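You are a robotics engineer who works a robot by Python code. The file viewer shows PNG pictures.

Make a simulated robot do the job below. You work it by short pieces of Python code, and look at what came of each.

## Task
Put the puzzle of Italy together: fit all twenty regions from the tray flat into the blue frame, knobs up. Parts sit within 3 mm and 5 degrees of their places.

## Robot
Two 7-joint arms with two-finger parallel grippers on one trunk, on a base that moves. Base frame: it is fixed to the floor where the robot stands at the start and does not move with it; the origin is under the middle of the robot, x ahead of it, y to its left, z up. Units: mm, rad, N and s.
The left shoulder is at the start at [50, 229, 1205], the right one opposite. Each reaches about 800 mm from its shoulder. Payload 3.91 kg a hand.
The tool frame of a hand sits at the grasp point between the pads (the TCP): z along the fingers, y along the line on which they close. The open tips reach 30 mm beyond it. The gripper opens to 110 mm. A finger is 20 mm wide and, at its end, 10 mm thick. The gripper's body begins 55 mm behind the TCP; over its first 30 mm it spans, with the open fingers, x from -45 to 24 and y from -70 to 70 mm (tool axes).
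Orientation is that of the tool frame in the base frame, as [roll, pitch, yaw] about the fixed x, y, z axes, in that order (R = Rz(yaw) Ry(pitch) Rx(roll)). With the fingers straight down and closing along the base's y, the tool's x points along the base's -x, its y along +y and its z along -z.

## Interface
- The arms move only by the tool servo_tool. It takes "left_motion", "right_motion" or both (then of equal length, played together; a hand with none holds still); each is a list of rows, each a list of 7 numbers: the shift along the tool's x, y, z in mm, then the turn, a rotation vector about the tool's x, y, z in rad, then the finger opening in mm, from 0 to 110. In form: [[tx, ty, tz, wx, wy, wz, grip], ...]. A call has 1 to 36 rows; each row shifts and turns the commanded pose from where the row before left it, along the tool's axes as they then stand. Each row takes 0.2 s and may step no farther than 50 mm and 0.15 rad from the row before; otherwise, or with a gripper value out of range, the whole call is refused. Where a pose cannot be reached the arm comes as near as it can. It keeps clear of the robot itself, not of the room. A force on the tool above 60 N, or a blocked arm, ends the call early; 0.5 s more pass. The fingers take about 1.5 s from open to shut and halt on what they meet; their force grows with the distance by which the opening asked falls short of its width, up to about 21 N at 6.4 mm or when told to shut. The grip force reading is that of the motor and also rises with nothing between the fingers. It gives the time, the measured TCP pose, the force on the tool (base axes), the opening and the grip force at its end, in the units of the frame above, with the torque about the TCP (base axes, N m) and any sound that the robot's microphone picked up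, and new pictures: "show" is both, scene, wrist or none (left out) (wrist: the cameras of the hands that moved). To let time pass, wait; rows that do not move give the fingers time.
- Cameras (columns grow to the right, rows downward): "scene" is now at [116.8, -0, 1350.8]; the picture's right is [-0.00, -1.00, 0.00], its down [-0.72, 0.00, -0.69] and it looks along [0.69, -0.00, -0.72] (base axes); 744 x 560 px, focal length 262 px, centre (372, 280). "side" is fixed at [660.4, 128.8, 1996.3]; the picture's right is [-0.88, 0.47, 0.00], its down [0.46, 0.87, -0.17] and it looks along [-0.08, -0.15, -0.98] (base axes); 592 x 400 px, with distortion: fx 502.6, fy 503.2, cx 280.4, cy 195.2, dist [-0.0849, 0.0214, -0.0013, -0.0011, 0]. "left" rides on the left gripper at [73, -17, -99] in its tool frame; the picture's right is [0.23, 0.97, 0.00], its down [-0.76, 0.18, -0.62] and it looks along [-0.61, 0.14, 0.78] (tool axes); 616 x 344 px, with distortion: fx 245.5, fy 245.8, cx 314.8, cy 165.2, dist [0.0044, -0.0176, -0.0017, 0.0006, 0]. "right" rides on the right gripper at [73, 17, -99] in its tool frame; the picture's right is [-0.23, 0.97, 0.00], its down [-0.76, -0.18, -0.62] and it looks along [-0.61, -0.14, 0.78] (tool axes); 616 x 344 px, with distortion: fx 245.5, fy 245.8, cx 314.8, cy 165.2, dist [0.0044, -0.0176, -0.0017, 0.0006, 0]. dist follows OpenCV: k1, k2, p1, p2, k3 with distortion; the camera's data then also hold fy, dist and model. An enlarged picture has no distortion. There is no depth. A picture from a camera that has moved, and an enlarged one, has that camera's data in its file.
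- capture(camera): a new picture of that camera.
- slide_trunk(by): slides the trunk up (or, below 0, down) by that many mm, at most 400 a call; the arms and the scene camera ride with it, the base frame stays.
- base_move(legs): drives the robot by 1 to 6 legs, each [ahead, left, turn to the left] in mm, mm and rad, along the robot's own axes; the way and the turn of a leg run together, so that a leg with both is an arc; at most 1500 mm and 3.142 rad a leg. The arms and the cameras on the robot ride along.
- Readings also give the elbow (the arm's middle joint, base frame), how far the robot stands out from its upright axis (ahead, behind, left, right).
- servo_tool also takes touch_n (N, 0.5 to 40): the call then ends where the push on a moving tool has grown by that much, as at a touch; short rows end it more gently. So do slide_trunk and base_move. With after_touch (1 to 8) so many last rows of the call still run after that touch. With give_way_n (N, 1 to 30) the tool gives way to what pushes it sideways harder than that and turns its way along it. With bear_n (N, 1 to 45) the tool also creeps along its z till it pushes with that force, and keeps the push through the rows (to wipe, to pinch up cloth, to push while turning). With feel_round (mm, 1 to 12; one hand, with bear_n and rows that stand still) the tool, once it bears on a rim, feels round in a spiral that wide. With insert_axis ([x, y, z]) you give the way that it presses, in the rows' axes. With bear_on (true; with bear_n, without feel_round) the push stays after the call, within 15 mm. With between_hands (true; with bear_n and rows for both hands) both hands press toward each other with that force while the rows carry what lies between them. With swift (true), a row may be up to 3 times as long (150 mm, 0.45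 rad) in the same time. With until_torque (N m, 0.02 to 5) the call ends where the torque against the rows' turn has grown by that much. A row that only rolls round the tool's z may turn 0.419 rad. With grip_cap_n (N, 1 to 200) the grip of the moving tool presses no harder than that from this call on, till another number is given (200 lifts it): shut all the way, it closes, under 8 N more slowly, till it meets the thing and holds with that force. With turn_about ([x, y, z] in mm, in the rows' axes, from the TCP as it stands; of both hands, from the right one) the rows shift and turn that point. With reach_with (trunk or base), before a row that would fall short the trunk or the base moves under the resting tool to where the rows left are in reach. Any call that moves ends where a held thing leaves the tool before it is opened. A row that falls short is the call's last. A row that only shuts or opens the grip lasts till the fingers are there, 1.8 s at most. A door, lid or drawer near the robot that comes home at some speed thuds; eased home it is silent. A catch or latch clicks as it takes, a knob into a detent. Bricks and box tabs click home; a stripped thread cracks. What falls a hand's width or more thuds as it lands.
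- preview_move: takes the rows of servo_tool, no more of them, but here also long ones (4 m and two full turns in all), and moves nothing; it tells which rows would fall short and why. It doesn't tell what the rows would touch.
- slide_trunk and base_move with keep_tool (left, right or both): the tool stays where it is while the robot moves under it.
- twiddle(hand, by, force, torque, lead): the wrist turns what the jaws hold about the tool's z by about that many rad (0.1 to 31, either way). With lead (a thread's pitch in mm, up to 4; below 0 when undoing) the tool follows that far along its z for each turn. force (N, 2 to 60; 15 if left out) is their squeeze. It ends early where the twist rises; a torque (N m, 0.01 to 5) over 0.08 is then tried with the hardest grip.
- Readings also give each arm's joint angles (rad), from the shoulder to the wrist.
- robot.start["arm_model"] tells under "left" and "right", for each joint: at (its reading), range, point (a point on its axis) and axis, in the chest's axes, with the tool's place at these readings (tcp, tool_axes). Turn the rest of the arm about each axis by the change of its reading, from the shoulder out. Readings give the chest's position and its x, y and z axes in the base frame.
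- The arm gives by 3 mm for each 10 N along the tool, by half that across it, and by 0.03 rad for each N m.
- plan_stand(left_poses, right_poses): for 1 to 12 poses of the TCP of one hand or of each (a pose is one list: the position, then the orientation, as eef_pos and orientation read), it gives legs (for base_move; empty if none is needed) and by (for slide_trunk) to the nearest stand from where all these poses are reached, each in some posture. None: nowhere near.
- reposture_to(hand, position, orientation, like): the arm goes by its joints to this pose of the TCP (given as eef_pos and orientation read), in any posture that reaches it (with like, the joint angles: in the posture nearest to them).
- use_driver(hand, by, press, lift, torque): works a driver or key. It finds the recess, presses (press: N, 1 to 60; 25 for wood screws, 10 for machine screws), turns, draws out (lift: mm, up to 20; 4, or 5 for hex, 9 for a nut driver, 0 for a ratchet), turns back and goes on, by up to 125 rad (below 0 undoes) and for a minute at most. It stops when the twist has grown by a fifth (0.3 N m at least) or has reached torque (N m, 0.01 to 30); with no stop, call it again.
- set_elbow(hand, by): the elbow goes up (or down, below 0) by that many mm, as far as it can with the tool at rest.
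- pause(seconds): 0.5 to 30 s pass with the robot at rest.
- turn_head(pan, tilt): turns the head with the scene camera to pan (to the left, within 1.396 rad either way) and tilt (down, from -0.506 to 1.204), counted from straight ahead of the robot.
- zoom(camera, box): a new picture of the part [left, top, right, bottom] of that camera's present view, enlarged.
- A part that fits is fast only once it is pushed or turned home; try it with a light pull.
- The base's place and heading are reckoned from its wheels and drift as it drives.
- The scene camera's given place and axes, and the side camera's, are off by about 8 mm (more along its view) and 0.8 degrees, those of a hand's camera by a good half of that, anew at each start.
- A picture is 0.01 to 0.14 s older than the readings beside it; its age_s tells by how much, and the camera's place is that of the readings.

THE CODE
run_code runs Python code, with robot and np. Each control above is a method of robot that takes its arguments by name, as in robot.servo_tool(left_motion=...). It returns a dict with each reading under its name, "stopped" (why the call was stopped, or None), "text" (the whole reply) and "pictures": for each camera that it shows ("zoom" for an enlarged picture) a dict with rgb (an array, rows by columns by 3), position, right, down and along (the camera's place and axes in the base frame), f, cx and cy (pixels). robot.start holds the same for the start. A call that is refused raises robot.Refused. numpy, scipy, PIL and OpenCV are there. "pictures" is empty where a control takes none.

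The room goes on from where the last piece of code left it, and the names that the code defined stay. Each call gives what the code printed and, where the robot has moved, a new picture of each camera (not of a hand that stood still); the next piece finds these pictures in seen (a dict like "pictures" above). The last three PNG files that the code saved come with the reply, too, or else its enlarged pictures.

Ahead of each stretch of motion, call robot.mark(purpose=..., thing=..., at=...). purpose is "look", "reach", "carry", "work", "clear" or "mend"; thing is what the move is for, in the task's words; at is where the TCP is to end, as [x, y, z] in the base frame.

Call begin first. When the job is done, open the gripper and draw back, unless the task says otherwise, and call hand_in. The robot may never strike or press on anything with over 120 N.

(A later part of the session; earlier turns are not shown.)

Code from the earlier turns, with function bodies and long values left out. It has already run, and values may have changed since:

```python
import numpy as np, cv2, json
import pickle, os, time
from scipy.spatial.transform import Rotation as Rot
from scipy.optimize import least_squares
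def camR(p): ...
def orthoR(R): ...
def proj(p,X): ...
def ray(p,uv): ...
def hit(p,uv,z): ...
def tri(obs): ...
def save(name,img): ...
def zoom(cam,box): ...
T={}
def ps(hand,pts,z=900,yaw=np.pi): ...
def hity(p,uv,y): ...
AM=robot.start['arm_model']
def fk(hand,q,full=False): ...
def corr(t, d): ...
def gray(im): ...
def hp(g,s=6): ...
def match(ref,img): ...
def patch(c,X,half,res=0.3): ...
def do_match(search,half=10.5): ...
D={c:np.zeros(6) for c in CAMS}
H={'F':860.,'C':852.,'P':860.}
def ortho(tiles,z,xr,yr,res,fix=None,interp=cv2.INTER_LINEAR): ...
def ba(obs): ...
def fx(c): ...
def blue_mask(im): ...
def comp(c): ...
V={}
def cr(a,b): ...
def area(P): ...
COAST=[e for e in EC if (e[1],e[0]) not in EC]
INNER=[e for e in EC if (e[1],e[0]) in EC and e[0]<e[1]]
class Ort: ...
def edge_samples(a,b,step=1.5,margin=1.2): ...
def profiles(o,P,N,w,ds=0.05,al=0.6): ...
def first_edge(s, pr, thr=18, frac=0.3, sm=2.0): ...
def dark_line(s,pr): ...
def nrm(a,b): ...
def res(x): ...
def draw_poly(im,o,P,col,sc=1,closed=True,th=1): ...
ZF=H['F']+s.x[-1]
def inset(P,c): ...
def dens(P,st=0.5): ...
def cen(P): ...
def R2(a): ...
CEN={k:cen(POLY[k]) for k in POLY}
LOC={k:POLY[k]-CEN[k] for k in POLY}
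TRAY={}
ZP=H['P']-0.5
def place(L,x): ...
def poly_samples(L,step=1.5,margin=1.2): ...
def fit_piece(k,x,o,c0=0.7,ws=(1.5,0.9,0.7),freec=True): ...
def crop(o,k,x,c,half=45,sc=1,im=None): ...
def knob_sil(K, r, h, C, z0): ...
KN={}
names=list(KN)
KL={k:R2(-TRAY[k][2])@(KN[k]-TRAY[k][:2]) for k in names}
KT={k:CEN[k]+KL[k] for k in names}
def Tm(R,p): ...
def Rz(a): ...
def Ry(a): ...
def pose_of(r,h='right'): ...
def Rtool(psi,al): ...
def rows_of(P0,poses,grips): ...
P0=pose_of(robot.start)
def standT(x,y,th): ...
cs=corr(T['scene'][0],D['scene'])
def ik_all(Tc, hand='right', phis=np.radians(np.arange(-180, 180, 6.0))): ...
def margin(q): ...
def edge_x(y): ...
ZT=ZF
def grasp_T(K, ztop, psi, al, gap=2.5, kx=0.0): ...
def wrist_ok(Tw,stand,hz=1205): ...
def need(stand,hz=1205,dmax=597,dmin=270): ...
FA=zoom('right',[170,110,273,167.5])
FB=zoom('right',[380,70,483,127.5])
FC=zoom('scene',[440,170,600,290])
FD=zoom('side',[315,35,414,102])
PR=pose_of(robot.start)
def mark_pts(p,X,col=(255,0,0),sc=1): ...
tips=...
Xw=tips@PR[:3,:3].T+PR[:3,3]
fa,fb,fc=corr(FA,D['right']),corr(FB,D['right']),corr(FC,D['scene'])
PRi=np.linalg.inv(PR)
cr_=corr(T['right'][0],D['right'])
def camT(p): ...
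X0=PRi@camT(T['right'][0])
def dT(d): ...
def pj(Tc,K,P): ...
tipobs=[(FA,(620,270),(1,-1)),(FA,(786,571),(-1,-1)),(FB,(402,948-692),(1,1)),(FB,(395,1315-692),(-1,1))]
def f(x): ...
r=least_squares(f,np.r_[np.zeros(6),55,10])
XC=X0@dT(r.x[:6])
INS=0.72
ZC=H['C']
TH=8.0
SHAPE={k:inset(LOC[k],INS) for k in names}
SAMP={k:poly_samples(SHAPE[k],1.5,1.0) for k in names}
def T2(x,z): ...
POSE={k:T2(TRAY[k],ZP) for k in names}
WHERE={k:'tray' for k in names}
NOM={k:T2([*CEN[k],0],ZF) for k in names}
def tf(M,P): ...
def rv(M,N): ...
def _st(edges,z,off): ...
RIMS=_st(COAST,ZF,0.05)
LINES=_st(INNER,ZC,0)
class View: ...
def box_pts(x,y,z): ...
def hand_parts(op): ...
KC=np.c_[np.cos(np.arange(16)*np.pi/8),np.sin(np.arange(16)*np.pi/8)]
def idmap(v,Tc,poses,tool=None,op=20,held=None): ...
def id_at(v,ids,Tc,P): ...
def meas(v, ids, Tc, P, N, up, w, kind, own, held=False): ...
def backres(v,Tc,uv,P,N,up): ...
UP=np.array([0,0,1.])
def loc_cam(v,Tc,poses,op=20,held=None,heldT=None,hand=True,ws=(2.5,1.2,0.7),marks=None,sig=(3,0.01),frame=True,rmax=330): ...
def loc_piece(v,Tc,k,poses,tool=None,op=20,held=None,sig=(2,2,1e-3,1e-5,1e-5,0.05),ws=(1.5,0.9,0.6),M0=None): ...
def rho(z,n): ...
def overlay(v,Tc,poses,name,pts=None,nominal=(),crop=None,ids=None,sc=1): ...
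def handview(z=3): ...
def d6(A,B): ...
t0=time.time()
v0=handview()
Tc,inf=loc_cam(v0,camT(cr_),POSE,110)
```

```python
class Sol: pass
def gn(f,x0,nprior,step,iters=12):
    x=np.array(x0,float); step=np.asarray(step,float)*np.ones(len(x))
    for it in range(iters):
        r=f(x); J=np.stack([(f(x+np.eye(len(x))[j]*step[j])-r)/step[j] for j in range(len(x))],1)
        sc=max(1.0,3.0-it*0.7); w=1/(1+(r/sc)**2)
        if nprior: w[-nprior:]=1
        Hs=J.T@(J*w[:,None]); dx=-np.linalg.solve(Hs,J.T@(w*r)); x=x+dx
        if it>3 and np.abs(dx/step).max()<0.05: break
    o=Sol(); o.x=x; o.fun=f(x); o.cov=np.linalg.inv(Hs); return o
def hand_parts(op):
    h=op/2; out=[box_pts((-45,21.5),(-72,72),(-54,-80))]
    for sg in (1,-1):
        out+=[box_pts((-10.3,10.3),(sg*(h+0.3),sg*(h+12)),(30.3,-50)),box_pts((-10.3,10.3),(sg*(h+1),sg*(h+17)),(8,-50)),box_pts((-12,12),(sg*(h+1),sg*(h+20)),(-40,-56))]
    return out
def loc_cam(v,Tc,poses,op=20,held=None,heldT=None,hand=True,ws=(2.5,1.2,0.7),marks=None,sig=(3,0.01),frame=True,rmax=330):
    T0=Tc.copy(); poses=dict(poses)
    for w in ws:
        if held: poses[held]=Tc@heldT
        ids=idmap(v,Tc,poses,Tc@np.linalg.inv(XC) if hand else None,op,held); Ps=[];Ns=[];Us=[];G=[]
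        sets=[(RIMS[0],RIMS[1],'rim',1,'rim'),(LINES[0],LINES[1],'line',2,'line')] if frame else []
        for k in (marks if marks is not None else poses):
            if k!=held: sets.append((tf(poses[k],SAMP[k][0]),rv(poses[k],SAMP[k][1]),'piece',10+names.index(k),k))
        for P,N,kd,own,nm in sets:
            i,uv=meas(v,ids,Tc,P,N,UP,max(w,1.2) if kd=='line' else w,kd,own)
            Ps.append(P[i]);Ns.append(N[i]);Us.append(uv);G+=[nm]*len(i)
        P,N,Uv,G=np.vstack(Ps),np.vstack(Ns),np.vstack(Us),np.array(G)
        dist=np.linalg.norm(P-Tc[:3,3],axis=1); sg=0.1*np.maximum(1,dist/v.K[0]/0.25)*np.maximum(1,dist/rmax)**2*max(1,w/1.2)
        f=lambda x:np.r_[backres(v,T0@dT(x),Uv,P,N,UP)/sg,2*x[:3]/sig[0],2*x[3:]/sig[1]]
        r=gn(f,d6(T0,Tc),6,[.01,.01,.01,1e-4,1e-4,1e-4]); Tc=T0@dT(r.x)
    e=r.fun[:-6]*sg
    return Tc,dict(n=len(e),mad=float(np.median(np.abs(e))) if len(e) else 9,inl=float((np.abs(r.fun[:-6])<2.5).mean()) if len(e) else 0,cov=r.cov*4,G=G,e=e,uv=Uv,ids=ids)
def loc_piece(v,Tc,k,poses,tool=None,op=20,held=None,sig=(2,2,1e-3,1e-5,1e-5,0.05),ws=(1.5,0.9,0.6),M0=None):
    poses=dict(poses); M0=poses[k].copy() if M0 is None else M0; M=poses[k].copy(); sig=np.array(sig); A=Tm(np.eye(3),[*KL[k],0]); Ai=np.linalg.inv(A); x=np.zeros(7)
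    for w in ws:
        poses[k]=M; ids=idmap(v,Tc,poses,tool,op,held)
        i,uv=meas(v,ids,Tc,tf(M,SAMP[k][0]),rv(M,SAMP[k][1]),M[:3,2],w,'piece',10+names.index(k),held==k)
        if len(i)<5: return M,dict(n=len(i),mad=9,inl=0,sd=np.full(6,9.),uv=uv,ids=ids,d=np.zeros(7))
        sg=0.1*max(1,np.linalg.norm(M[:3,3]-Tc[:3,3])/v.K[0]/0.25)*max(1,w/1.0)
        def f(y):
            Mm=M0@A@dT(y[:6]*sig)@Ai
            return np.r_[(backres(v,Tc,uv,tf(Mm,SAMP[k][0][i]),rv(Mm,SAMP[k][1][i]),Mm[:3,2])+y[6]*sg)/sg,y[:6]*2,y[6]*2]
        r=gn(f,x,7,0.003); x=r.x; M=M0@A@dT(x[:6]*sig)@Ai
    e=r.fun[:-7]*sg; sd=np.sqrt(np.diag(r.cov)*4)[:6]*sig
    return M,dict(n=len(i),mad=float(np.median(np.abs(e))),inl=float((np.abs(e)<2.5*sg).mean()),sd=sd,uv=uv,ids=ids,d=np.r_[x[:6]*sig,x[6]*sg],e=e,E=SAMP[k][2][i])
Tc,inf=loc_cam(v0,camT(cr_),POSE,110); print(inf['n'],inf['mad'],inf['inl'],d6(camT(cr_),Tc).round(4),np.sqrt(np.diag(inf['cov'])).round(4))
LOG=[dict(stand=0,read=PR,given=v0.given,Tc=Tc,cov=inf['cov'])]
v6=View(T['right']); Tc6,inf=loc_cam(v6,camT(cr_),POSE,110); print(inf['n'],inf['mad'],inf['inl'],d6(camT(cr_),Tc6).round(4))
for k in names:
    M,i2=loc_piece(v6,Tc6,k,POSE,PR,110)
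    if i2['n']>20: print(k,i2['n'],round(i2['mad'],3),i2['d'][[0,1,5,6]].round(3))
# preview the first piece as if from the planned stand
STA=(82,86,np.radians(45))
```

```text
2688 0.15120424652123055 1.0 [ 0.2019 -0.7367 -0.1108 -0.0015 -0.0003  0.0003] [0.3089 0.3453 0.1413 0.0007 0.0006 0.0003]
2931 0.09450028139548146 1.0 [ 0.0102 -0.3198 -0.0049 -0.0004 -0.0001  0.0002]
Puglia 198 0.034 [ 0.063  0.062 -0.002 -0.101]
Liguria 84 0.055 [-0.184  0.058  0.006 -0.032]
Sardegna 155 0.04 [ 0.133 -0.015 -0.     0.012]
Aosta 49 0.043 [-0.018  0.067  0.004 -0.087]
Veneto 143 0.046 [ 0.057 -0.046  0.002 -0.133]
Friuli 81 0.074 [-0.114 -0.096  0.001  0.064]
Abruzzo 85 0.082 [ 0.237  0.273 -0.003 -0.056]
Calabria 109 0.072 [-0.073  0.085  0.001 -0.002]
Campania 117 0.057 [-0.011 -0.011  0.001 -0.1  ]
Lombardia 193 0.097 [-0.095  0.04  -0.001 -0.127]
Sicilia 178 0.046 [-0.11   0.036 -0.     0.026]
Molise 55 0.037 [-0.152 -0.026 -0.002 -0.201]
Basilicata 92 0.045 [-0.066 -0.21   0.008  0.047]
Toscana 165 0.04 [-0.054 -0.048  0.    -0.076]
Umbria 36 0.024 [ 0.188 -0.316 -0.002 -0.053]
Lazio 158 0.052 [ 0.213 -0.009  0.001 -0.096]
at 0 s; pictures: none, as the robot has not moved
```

```python
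def psial(Tw):
    y=Tw[:3,1]; psi=np.arctan2(-y[0],y[1]); u=np.array([np.cos(psi),np.sin(psi),0]); return psi,np.arctan2(Tw[:3,2]@u,-Tw[2,2])
def wrap(a): return (a+np.pi)%(2*np.pi)-np.pi
def tipof(Tw): return Tw[:3,3]+25*Tw[:3,2]
def sweep(A,B,zc,dpsi,Sh,rmin=330,rc=22,vmax=42.,wmax=0.125,up_clear=None,g0=None,g1=None,vend=5.):
    # rounded up-over-down path of the fingertip point from pose A to pose B; dpsi: total turn about the vertical
    a,b=tipof(A),tipof(B); n=400; s=np.linspace(0,1,n)
    u=(b-a)[:2]; L=np.linalg.norm(u); nn=np.array([-u[1],u[0]])/max(L,1e-6)
    if nn@((a+b)[:2]/2-Sh[:2])<0: nn=-nn
    Rr=Rot.from_matrix(Rz(-dpsi)@B[:3,:3]@A[:3,:3].T).as_rotvec()
    def Rs(h): return Rz(dpsi*h)@Rot.from_rotvec(Rr*h).as_matrix()@A[:3,:3]
    hs=np.linspace(0,1,41); zs=np.array([Rs(h)[:2,2] for h in hs])
    for bow in np.arange(0,400,10.):
        W=a[:2]+hs[:,None]*u+(4*hs*(1-hs))[:,None]*bow*nn-215*zs; r=np.linalg.norm(W-Sh[:2],axis=1)
        if r.min()>=min(rmin,r[0]-3,r[-1]-3): break
    za,zb=max(zc,a[2]),max(zc,b[2])
    ra,rb=min(rc,za-a[2]),min(rc,zb-b[2]); Le=max(L,abs(dpsi)*120,1); ha,hb=min(0.45,2.2*ra/Le),min(0.45,2.2*rb/Le)
    zt=lambda h:za+(zb-za)*(3*h*h-2*h**3)
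    t=np.linspace(0,1,60)
    Hh=np.r_[0*t,ha*t**2,ha+(1-ha-hb)*np.linspace(0,1,200),1-hb*(1-t)**2,1+0*t]
    dz=np.r_[(a[2]-za)+(za-ra-a[2])*t,-ra*(1-t)**2,np.zeros(200),-rb*t**2,-rb+(b[2]-zb+rb)*t]
    XY=a[:2]+Hh[:,None]*u+(4*Hh*(1-Hh))[:,None]*bow*nn; Pp=np.c_[XY,zt(Hh)+dz]
    RR=np.array([Rs(h) for h in Hh]); Tp=Pp-25*RR[:,:,2]
    dl=np.maximum(np.linalg.norm(np.diff(Tp,axis=0),axis=1),np.diff(Hh)*np.hypot(dpsi,np.linalg.norm(Rr))*vmax/wmax); l=np.r_[0,np.cumsum(dl)]
    acc=7.; vv=np.minimum(vmax,np.minimum(np.sqrt(16+2*acc*l),np.sqrt(vend**2*0.3+2*acc*0.7*(l[-1]-l))))
    tt=np.r_[0,np.cumsum(dl/(0.5*(vv[1:]+vv[:-1])))]; N=int(np.ceil(tt[-1])); ts=np.arange(1,N+1)*tt[-1]/N
    out=[];hh=np.interp(ts,tt,Hh)
    for h,p in zip(hh,np.c_[[np.interp(ts,tt,Pp[:,j]) for j in range(3)]].T):
        R=Rs(h); out.append(Tm(R,p-25*R[:,2]))
    out[-1]=B.copy()
    return out,hh
def follow(poses,chest,q,step=0.25):
    # rough guess at the joint angles along a path
    Q=[]
    for Tw in poses:
        qq,el=ik_all(np.linalg.inv(chest)@Tw,phis=np.radians(np.arange(-180,180,3.)))
        if qq is None: Q.append(np.full(7,np.nan)); continue
        qq=qq.copy(); qq[:,6]=q[6]+wrap(qq[:,6]-q[6])
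        m=margin(qq); c=((qq-q)**2).sum(1)+0.3*(np.clip(0.6-m[:,:6],0,None)**2).sum(1); q=qq[np.argmin(c)]; Q.append(q)
    return np.array(Q)
def shoulder(chest): return tf(chest,np.array([50,-229,0.]))
chestA=standT(*STA)@Tm(np.eye(3),[0,0,1205]); ShA=shoulder(chestA); A=standT(*STA)@P0
q0=np.array(robot.start['right_joint angles'])
for psi in (-60,-20,20,60):
    G=grasp_T(KN['Toscana'],ZP,np.radians(psi),0); Pl=grasp_T(KT['Toscana'],ZT+11,np.radians(psi)-TRAY['Toscana'][2],0)
    p1,_=sweep(A,G,ZP+70,np.radians(psi)-STA[2],ShA); p2,_=sweep(G,Pl,ZP+62,-TRAY['Toscana'][2],ShA)
    Q=follow(p1+p2,chestA,q0); print(psi,len(p1),len(p2),Q[len(p1)-1].round(2),Q[-1].round(2),margin(Q).min(0).round(2))
    sel=p1[1::2]+[p1[-1]]+p2[1::2]+[p2[-1]]
    print(robot.preview_move(right_motion=rows_of(A,sel,[26]*len(sel)))['text'])
```

```text
-60 25 24 [ 0.97  2.35 -1.97  1.81 -1.22  0.7  -2.1 ] [ 1.19  0.63 -1.22  1.1  -1.89  1.54 -0.7 ] [1.25 0.11 0.59 0.41 0.97 0.04 0.85]
every row is in reach
-20 25 24 [ 0.97  2.35 -1.97  1.81 -1.22  0.7  -2.8 ] [ 1.19  0.63 -1.22  1.1  -1.89  1.54 -1.4 ] [1.25 0.11 0.59 0.41 0.97 0.04 0.16]
every row is in reach
20 25 24 [ 1.03  2.36 -1.98  1.81 -1.27  0.74 -3.48] [ 1.19  0.63 -1.22  1.1  -1.89  1.54 -2.1 ] [ 1.25  0.09  0.59  0.41  0.97  0.04 -0.52]
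right hand would fall short: row 8, 9, 10, 11, 12, 13, 14, 15, 16 (row 8: joint 7 at its end (1 is at the shoulder); short by 27.0 mm and 0.017 rad; another posture of the arm reaches the last pose; with reach_with the robot looks for a place from which the rows are in reach)
60 25 24 [ 1.08  2.38 -1.98  1.81 -1.31  0.78 -4.16] [ 1.19  0.63 -1.22  1.1  -1.89  1.54 -2.8 ] [ 1.25  0.08  0.58  0.41  0.97  0.04 -1.19]
right hand would fall short: row 6, 7, 8, 9, 10, 11, 12, 13, 14, 15, 16, 17, 18, 19 (row 6: joint 7 at its end (1 is at the shoulder); short by 32.0 mm and 0.017 rad; another posture of the arm reaches the last pose; with reach_with the robot looks for a place from which the rows are in reach)
at 0 s; pictures: scene, side
```

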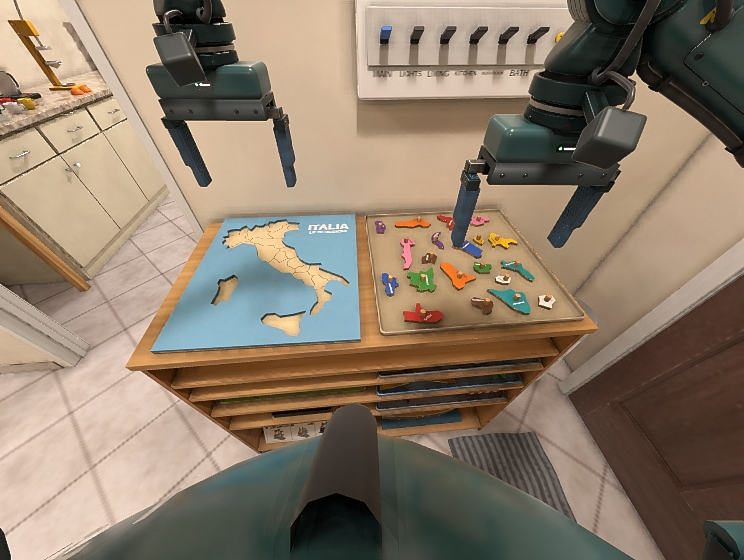

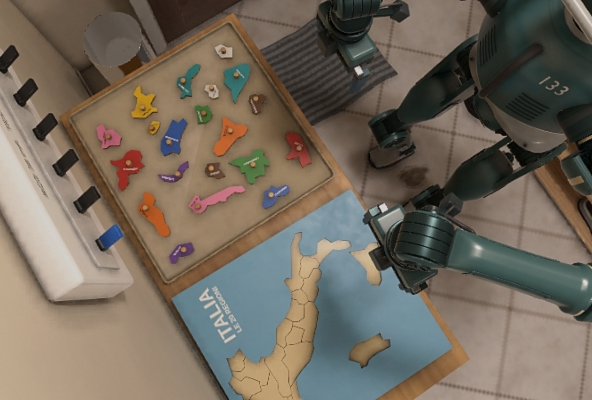

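```python
a=corr(zoom('side',[30,240,150,321]),D['side']); save('t1.png',cv2.resize(a['rgb'],None,fx=2,fy=2)); PW=a
b=corr(zoom('scene',[340,0,480,105]),D['scene']); save('t2.png',b['rgb']); PW2=b
c=corr(zoom('left',[300,150,480,250]),D['left']); save('t3.png',cv2.resize(c['rgb'],None,fx=2,fy=2)); PW3=c
```

```text
at 0 s; pictures: t1.png, t2.png, t3.png
```

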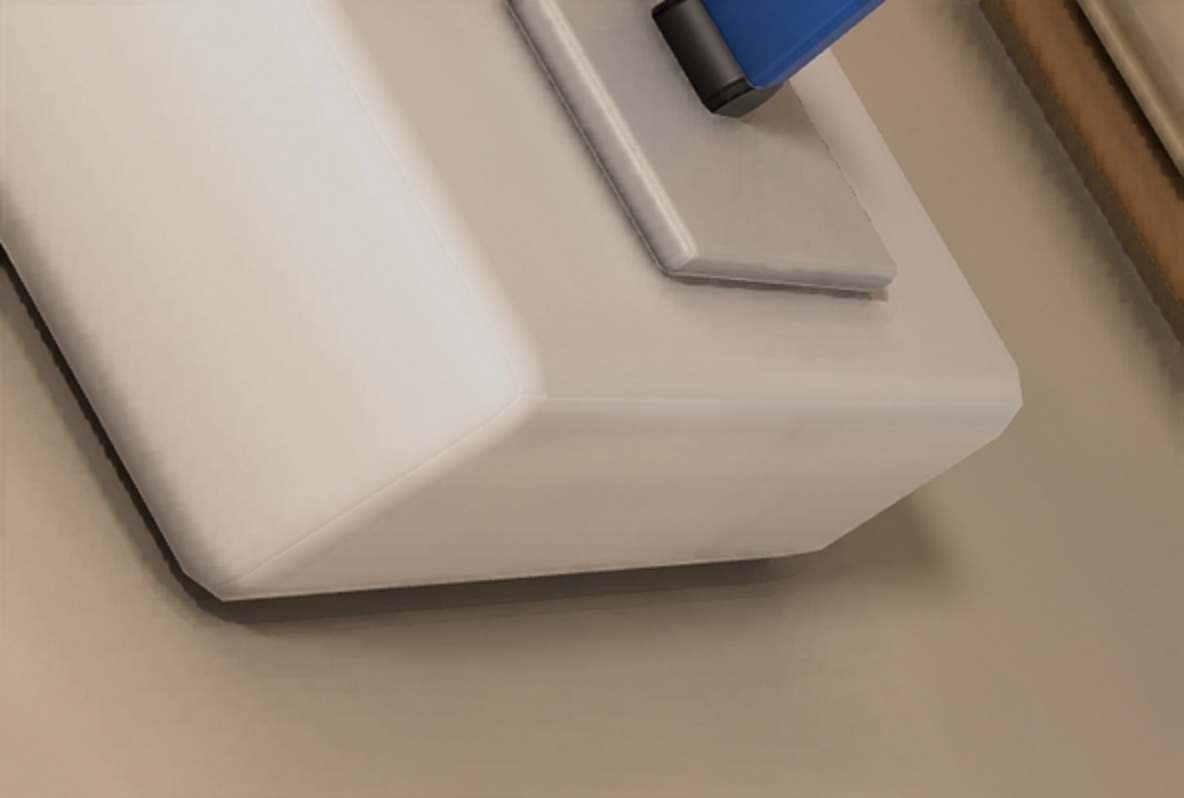

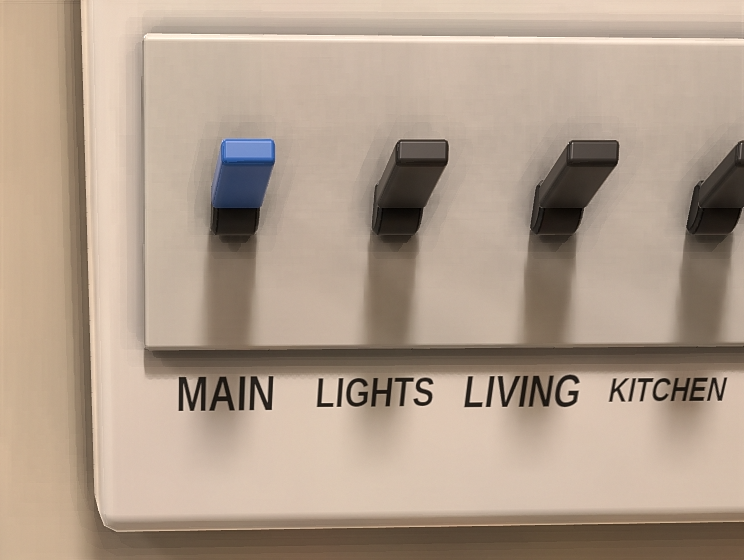

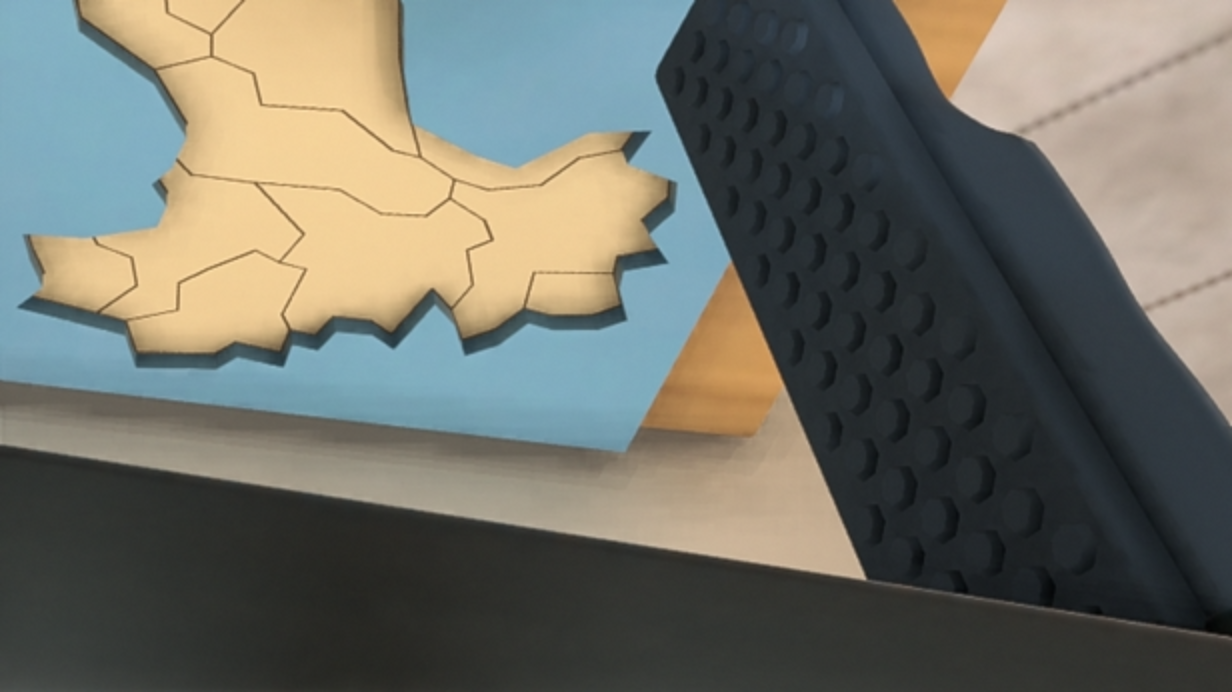

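```python
print(tri([(PW,(690/2,262/2)),(PW2,(145,36))])); print(tri([(PW,(892/2,277/2)),(PW2,(145,349))])); Xb,e=tri([(PW,(1020/2,400/2)),(PW2,(108,526))]); print(Xb,e)
print('back bottom corner',hit(PW,(822/2,549/2),Xb[2]+4),'table back edge',hit(PW,(985/2,5/2),851),hit(PW,(1180/2,335/2),851),hit(PW3,(755/2,437/2),851))
print('panel bottom edge dir',hit(PW2,(740,521),Xb[2]))
```

```text
(array([ 855.264266  ,    3.31100904, 1345.37057196]), [0.1567937417618767, 0.1567937417618914])
(array([ 855.31021553,    3.25560643, 1256.59105031]), [0.5591577401425082, 0.5591577401425681])
[ 861.45300073   20.55944592 1194.22498812] [0.2561754032411608, 0.25617540324117055]
back bottom corner [ 899.54971742   27.6690371  1198.22498812] table back edge [ 916.12465193 -116.56146767  851.        ] [907.96004817 -23.28669438 851.        ] [852.86921931 524.69980807 851.        ]
panel bottom edge dir [ 878.12263942 -266.33699881 1194.22498812]
at 0 s; pictures: none, as the robot has not moved
```

```python
def brief(r,keys_=('stopped','time_s','right_eef_pos','right_orientation','right_ft_force','right_opening','right_grip_force','right_joint angles','robot x, y, heading','chest position')):
    print(' | '.join(f"{k.replace('right_','')}: {r.get(k)}" for k in keys_))
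th=STA[2]; al=R2(-th/2)@np.array(STA[:2])/(np.sin(th/2)/(th/2))
robot.mark(purpose='reach',thing='regions in the tray',at=[float(x) for x in (standT(*STA)@P0)[:3,3]])
R_=robot.base_move(legs=[[float(al[0]),float(al[1]),float(th)]]); print(R_['text'])
```

```text
time_s: 2.8
left_eef_pos: [305.2, 540.3, 1198.1]
left_orientation: [3.141, 0.0, -2.363]
left_ft_force: [0.8, 0.0, -0.3]
left_moment: [-0.01, -0.04, -0.01]
left_opening: 109.9
left_grip_force: 0.1
left_joint angles: [2.321, 0.534, -2.089, 1.518, -0.941, 1.541, -2.337]
left_elbow: [6.8, 530.9, 1386.0]
right_eef_pos: [473.0, 230.4, 1174.8]
right_orientation: [3.141, 0.002, -2.363]
right_ft_force: [0.2, -0.5, 0.9]
right_moment: [-0.01, -0.01, -0.01]
right_opening: 109.9
right_grip_force: 0.0
right_joint angles: [1.642, 0.742, -1.114, 1.97, -1.306, 2.011, -1.841]
right_elbow: [587.6, -14.4, 1229.8]
trunk travel left (down, up): [-425.0, 78.0]
robot x, y, heading: [83.3, 85.7, 0.775]
stands out: [527.0, 295.0, 446.0, 494.0]
chest position: [81.3, 85.6, 1204.8]
chest axes: [[0.7123, 0.7019, -0.0001], [-0.7019, 0.7123, -0.0003], [-0.0001, 0.0003, 1.0]]
head pan, tilt: [0.0, 0.808]
at 3 s; pictures: scene, right, left, side
```

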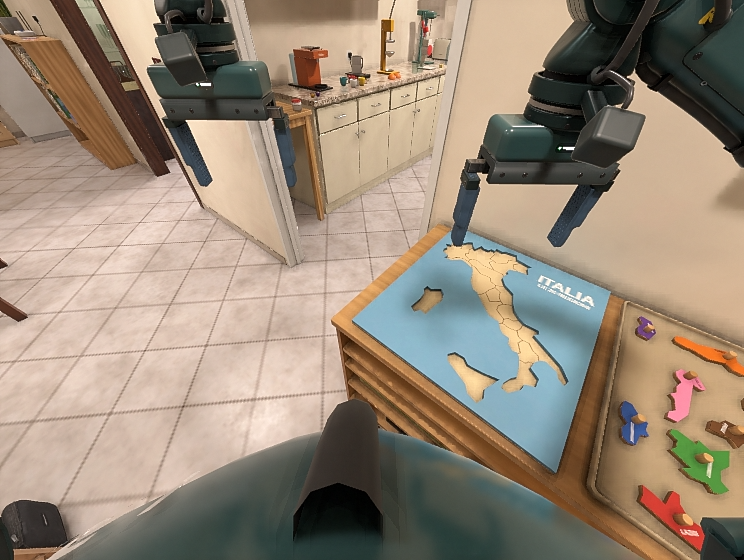

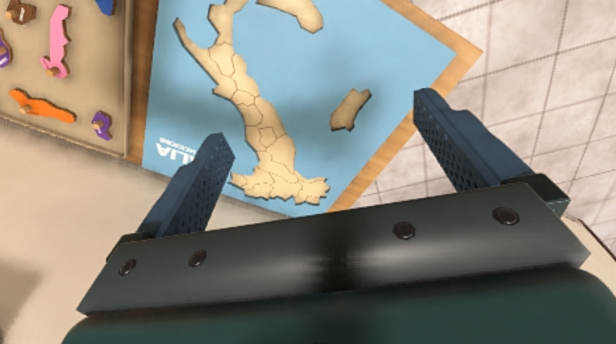

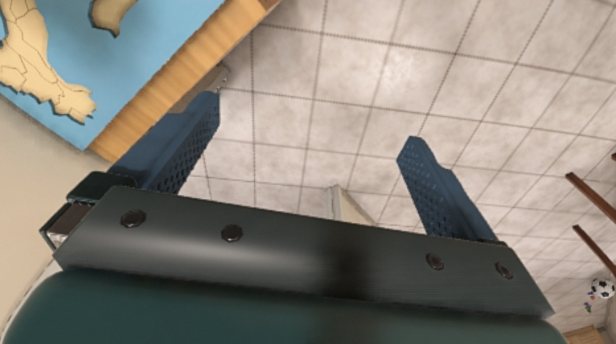

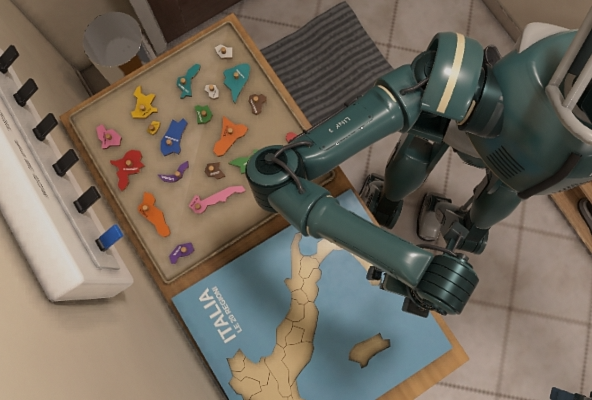

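```python
XN=Tm(np.eye(3),[0,0,0])
g0=LOG[0]['given']; Pq,Rq=fk('right',AM['right']['at']); tool0=Tm(Rq,Pq+[0,0,1205])
XN=np.linalg.inv(tool0)@g0; print('nominal mount',XN.round(4))
v=handview(); guess=v.given@np.linalg.inv(g0)@LOG[0]['Tc']
Tc,inf=loc_cam(v,guess,POSE,110,ws=(8,5,2.5,1.2,0.9),sig=(10,0.02)); print(inf['n'],inf['mad'],inf['inl'],d6(guess,Tc).round(4),np.sqrt(np.diag(inf['cov'])).round(4))
overlay(v,Tc,POSE,'t1.png',inf['uv'],ids=inf['ids'])
LOG.append(dict(stand=1,read=pose_of(R_),given=v.given,Tc=Tc,cov=inf['cov']))
print('tool by camera data',(v.given@np.linalg.inv(XN))[:3,3],'reading',R_['right_eef_pos'])
def chest_of(r): return Tm(orthoR(np.array(r['chest axes']).T),r['chest position'])
Pq,Rq=fk('right',R_['right_joint angles']); print('fk',(chest_of(R_)@Tm(Rq,Pq))[:3,3])
vs=View([zoom('scene',[x,y,x+186,y+140]) for x,y in ((400,220),(400,330),(558,280),(558,410))])
gs=vs.given@np.linalg.inv(camT(T['scene'][0]))@camT(cs)
Ts,inf=loc_cam(vs,gs,POSE,hand=False,ws=(8,5,2.5,1.2,0.9),sig=(10,0.02),rmax=900); print(inf['n'],inf['mad'],inf['inl'],d6(gs,Ts).round(4))
Mh=Tc@np.linalg.inv(guess); Ms=Ts@np.linalg.inv(gs)
print(d6(np.eye(4),Mh).round(4),d6(np.eye(4),Ms).round(4)); print(tf(Mh,np.array([600,100,860.])),tf(Ms,np.array([600,100,860.])))
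```

```text
nominal mount [[ -0.2274  -0.762   -0.6064  72.8   ]
 [  0.9738  -0.1777  -0.142   17.    ]
 [  0.0004  -0.6228   0.7824 -98.8   ]
 [  0.       0.       0.       1.    ]]
2235 0.08575554170628152 1.0 [-0.3015  2.2375 -0.4816  0.0019  0.0012 -0.    ] [0.2544 0.309  0.1439 0.0006 0.0005 0.0004]
tool by camera data [ 472.96087751  231.39478721 1171.9899907 ] reading [473.0, 230.4, 1174.8]
fk [ 472.11120921  230.40005609 1172.83370677]
2795 0.07637250185344027 0.9967799642218247 [-0.2699 -0.5475  0.5235 -0.     -0.0008 -0.0004]
[-1.1287 -0.0521  2.6716 -0.0002  0.0021  0.0008] [0.1843 0.821  0.0104 0.0002 0.0002 0.0008]
[600.59684268 100.56566589 861.39298404] [600.29753769 101.15984189 859.89188563]
at 3 s; pictures: t1.png
```

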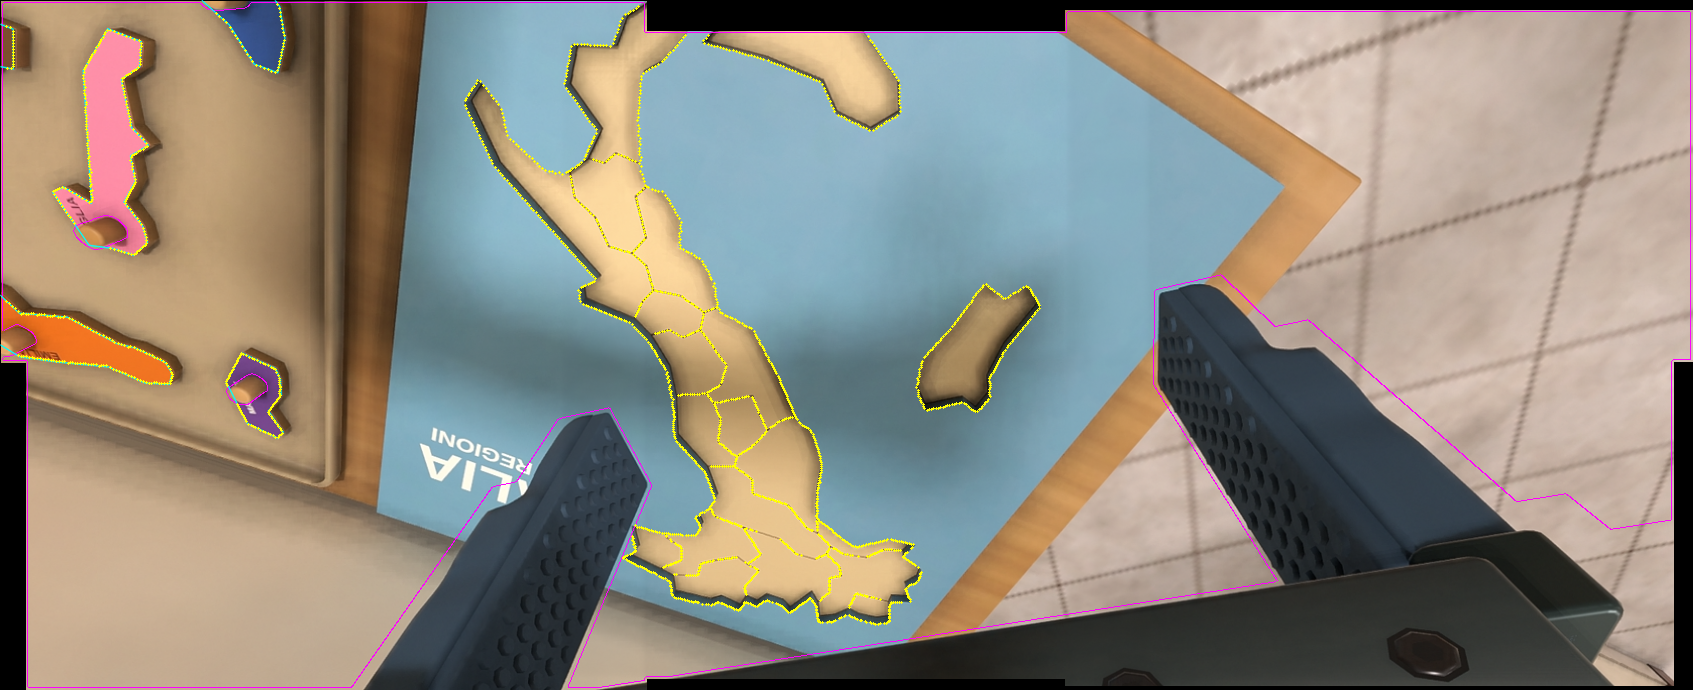

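```python
CH=Ms@chest_of(R_); CH[2,3]=1205; CH[:3,:3]=Rz(np.arctan2(CH[1,0],CH[0,0])); SH=shoulder(CH); print(SH)
CUR=Tc@np.linalg.inv(XC); print(CUR[:3,3],np.degrees(psial(CUR)))
def fkw(r):
    Pq,Rq=fk('right',r['right_joint angles']); C=CH.copy(); return C@Tm(Rq,Pq)
def run(poses,grips,purpose,thing,check=True,**kw):
    global CUR,R_
    if np.isscalar(grips): grips=[grips]*len(poses)
    rows=rows_of(CUR,poses,grips); a=np.array(rows)
    assert len(rows)<=36 and np.linalg.norm(a[:,:3],axis=1).max()<50 and np.linalg.norm(a[:,3:6],axis=1).max()<0.15,(len(rows),np.linalg.norm(a[:,:3],axis=1).max(),np.linalg.norm(a[:,3:6],axis=1).max())
    if check:
        t=robot.preview_move(right_motion=rows)['text']
        if 'every row' not in t: raise RuntimeError(t)
    robot.mark(purpose=purpose,thing=thing,at=[round(float(x),1) for x in poses[-1][:3,3]])
    R_=robot.servo_tool(right_motion=rows,**kw); CUR=poses[-1].copy()
    print(f"[{purpose} {thing}] t={R_['time_s']} stop={R_['stopped']} F={R_['right_ft_force']} open={R_['right_opening']} gf={R_['right_grip_force']} q={R_['right_joint angles']} elbow={R_['right_elbow']} chest={R_['chest position']}")
    return R_
def up(Tw,dz): B=Tw.copy(); B[2,3]+=dz; return B
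def fix(held=None,heldT=None,ws=(4,2.5,1.2,0.7),marks=None,show=None,z=3,guess=None):
    global CUR,VW,TC,INF
    VW=handview(z); g=(CUR if guess is None else guess)@XC
    TC,INF=loc_cam(VW,g,POSE,R_['right_opening'],held,heldT,ws=ws,sig=(4,0.015),marks=marks)
    new=TC@np.linalg.inv(XC); d=d6(CUR,new); sd=np.sqrt(np.diag(INF['cov']))
    print('  fix n',INF['n'],'mad %.3f inl %.2f'%(INF['mad'],INF['inl']),'tip off (map)',(tipof(new)-tipof(CUR)).round(2),'rot',d[3:].round(4),'sd',sd[:3].max().round(2),sd[3:].max().round(4),'| vs fk',(tipof(new)-tipof(fkw(R_))).round(2),d6(fkw(R_),new)[3:].round(4))
    LOG.append(dict(stand=STAND,read=pose_of(R_),given=VW.given,Tc=TC,cov=INF['cov'],q=R_['right_joint angles'],chest=chest_of(R_),cmd=CUR.copy(),F=R_['right_ft_force']))
    CUR=new
    if show: overlay(VW,TC,{},show,INF['uv'],ids=INF['ids'])
STAND=1; LOG[-1].update(q=R_['right_joint angles'],chest=chest_of(R_))
k='Toscana'; PS=np.radians(-70)
G=grasp_T(KN[k],ZP,PS,0)
p1,hh=sweep(CUR,up(G,25),ZP+75,PS-psial(CUR)[0],SH)
run(p1,list(110-(110-28)*np.clip(hh*1.3,0,1)),'reach',k)
fix(show='t1.png')
```

```text
[ 278.13940219  -41.58505331 1205.        ]
[ 471.7986272   231.18547977 1174.91979539] [44.53631444  0.12541694]
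[reach Toscana] t=7.9 stop=None F=[0.2, 0.1, -0.3] open=27.5 gf=0.0 q=[1.419, 2.513, -1.899, 1.833, -1.555, 1.134, -1.845] elbow=[252.6, -347.7, 1235.8] chest=[81.8, 84.9, 1206.6]
  fix n 493 mad 0.092 inl 0.90 tip off (map) [-0.47  0.2  -0.4 ] rot [-0.0027 -0.0037  0.0035] sd 0.14 0.0007 | vs fk [-1.29 -0.57  2.82] [-0.0002 -0.0035  0.0034]
at 8 s; pictures: scene, right, side, t1.png
```

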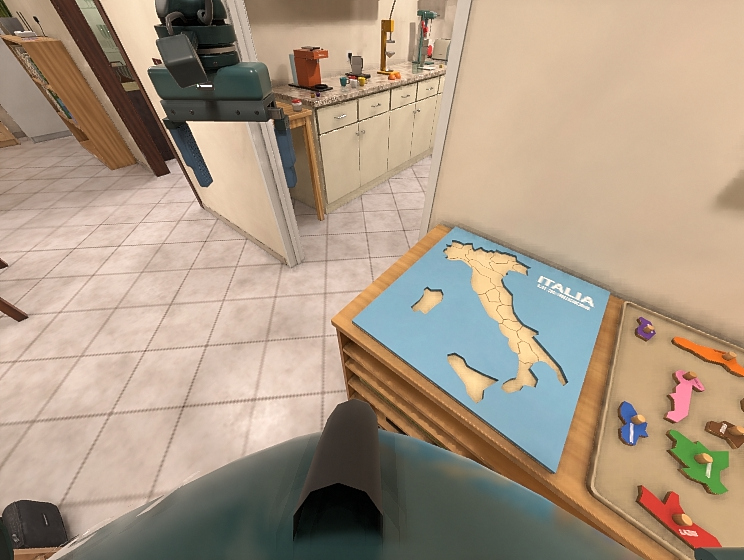

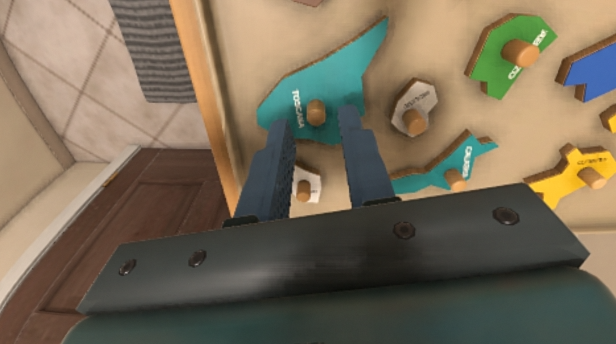

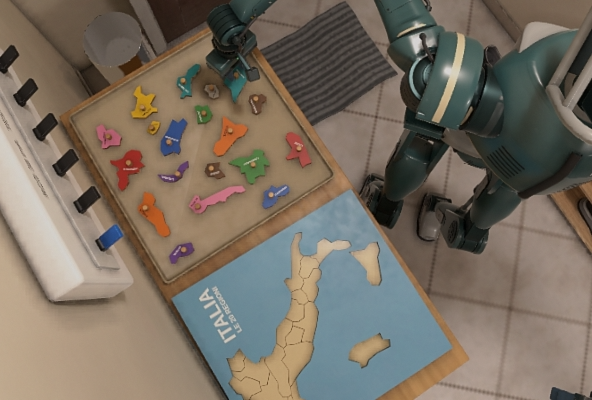

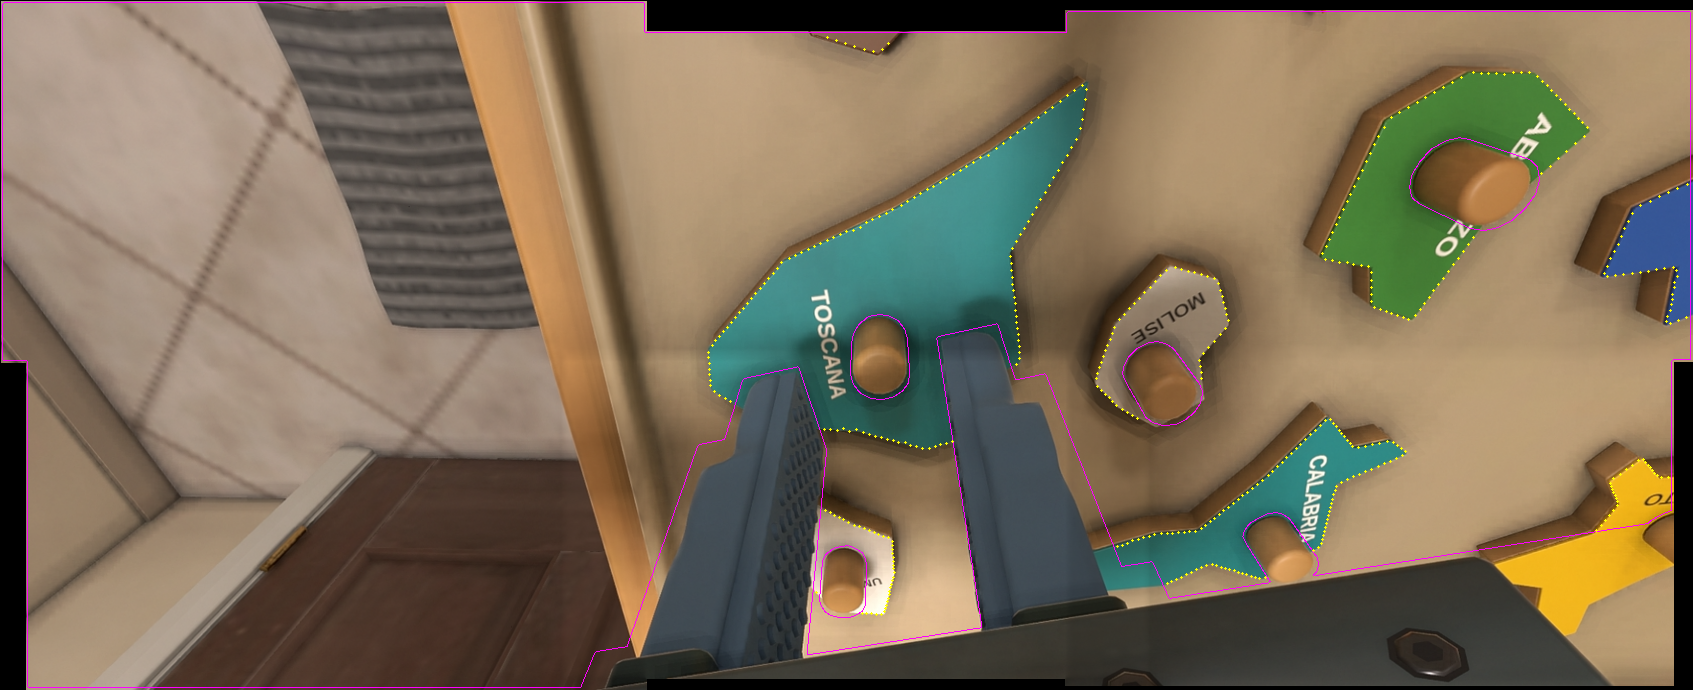

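```python
def blend(A,B,ts):
    r=Rot.from_matrix(B[:3,:3]@A[:3,:3].T).as_rotvec(); a,b=tipof(A),tipof(B); out=[]
    for t in ts:
        tl,tz=t if isinstance(t,tuple) else (t,t)
        R=Rot.from_rotvec(r*tl).as_matrix()@A[:3,:3]; p=a+(b-a)*[tl,tl,tz]; out.append(Tm(R,p-25*R[:,2]))
    return out
p=blend(CUR,G,[(0.6,0.25),(1,0.62),(1,0.9),(1,1),(1,1)])
run(p,[28,28,24,20,0],'reach',k)
fix(ws=(1.5,0.9,0.6),marks=[n for n in names if n!=k])
M,i2=loc_piece(VW,TC,k,POSE,CUR,R_['right_opening'],k); print(i2['n'],i2['mad'],i2['d'].round(3),i2['sd'].round(3))
M6,i6=loc_piece(VW,TC,k,POSE,CUR,R_['right_opening'],k,sig=(2,2,1,0.02,0.02,0.05)); print(i6['n'],i6['mad'],i6['d'].round(3),i6['sd'].round(3))
print('knob in tool',tf(np.linalg.inv(CUR)@M,KL[k]).round(2))
overlay(VW,TC,{k:M},'t1.png',np.vstack([INF['uv'],i2['uv']]),ids=i2['ids'])
```

```text
[reach Toscana] t=9.6 stop=None F=[0.5, 0.3, 0.6] open=10.6 gf=21.4 q=[1.321, 2.433, -1.984, 1.798, -1.494, 0.977, -1.847] elbow=[274.7, -347.0, 1255.5] chest=[81.9, 84.9, 1206.9]
  fix n 218 mad 0.083 inl 0.81 tip off (map) [0.49 0.61 0.14] rot [ 0.011   0.0007 -0.0032] sd 0.18 0.001 | vs fk [-0.97 -0.37  3.05] [ 0.005  -0.0022  0.0031]
123 0.05090034917237925 [ 0.788 -0.213  0.     0.     0.     0.003 -0.072] [0.04  0.044 0.001 0.    0.    0.001]
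123 0.036951487368572594 [ 0.767 -0.003  0.335  0.015  0.003  0.006 -0.043] [0.066 0.183 0.36  0.006 0.006 0.003]
knob in tool [-0.75  0.15 32.64]
at 10 s; pictures: scene, right, side, t1.png
```

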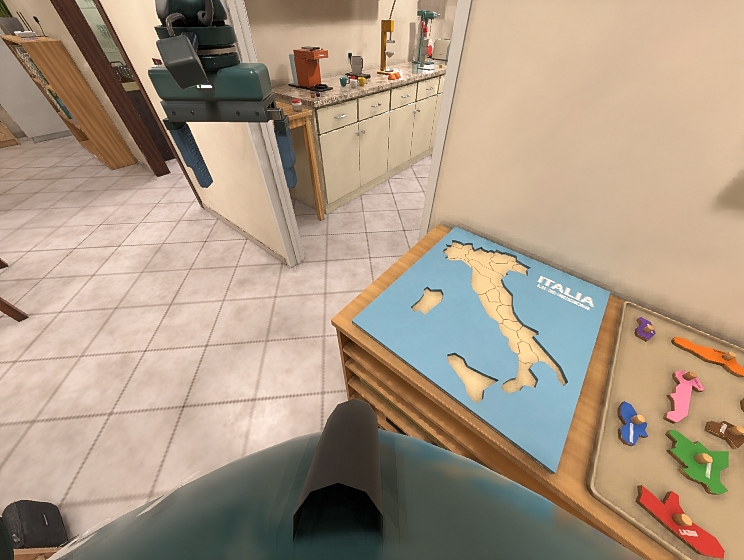

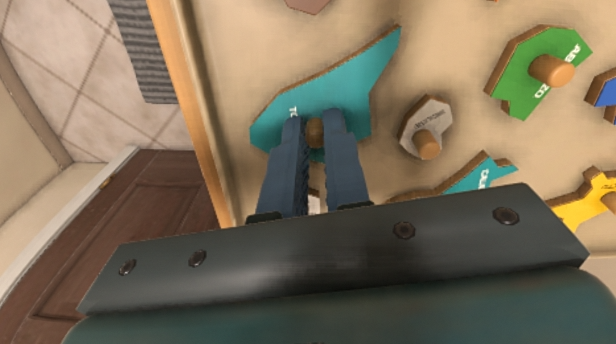

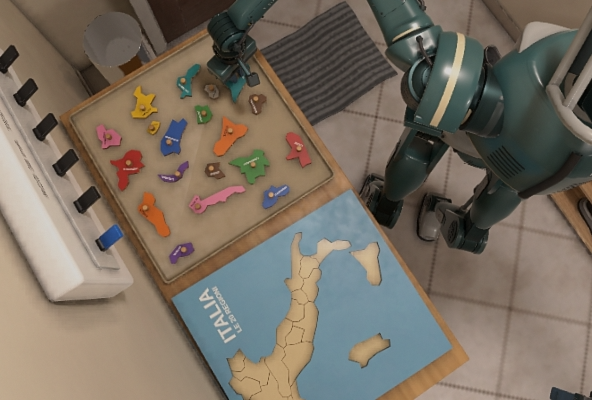

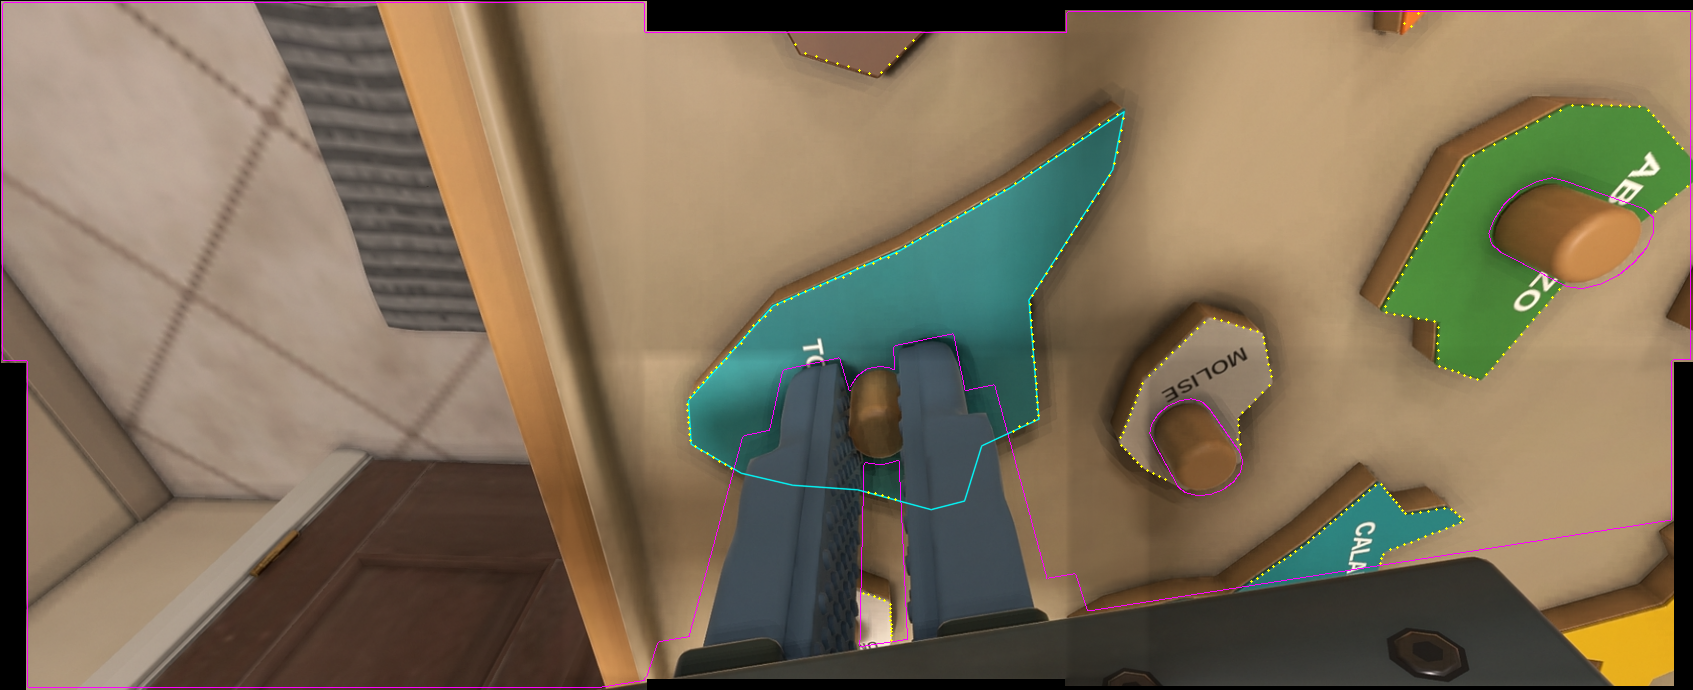

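```python
HT=np.linalg.inv(TC)@M
def tool_for(Mp): return Mp@np.linalg.inv(HT)@np.linalg.inv(XC)
B=tool_for(up(NOM[k],13)); print(np.degrees(psial(B)),B[:3,2])
p2,hh=sweep(CUR,B,ZP+62,wrap(psial(B)[0]-psial(CUR)[0]),SH)
run(p2,0,'carry',k); WHERE[k]='hand'
fix(held=k,heldT=HT)
POSE[k]=TC@HT
M,i2=loc_piece(VW,TC,k,POSE,CUR,R_['right_opening'],k); print(i2['n'],i2['mad'],i2['d'].round(3),i2['sd'].round(3))
M6,i6=loc_piece(VW,TC,k,POSE,CUR,R_['right_opening'],k,sig=(2,2,1,0.02,0.02,0.05)); print(i6['n'],i6['mad'],i6['d'].round(3),i6['sd'].round(3))
print(d6(NOM[k],M).round(4),d6(NOM[k],M6).round(4))
overlay(VW,TC,{k:M},'t1.png',np.vstack([INF['uv'],i2['uv']]),ids=i2['ids'])
```

```text
[-80.44113596  -0.04326833] [-0.01098566 -0.00108421 -0.99993907]
[carry Toscana] t=14.7 stop=None F=[1.8, -0.1, -0.1] open=10.6 gf=20.8 q=[1.26, 0.634, -1.326, 1.098, -1.815, 1.503, -0.518] elbow=[575.7, 14.2, 1127.6] chest=[82.4, 85.0, 1204.9]
  fix n 716 mad 0.067 inl 0.93 tip off (map) [-0.3   0.2   4.38] rot [-0.0083  0.0019  0.0004] sd 0.1 0.0005 | vs fk [-0.09 -0.31  0.86] [ 0.0022 -0.0027  0.0006]
123 0.07819335060973026 [ 0.147  0.095  0.    -0.     0.     0.006 -0.164] [0.05  0.046 0.001 0.    0.    0.001]
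124 0.03065133675966194 [ 0.386  0.295  0.117 -0.013  0.012  0.002 -0.088] [0.085 0.203 0.376 0.006 0.005 0.002]
[-0.1142  0.3362 17.4094  0.0033 -0.0079  0.0059] [ 0.142   0.5258 17.4539 -0.0098  0.004   0.0012]
at 15 s; pictures: scene, right, side, t1.png
```

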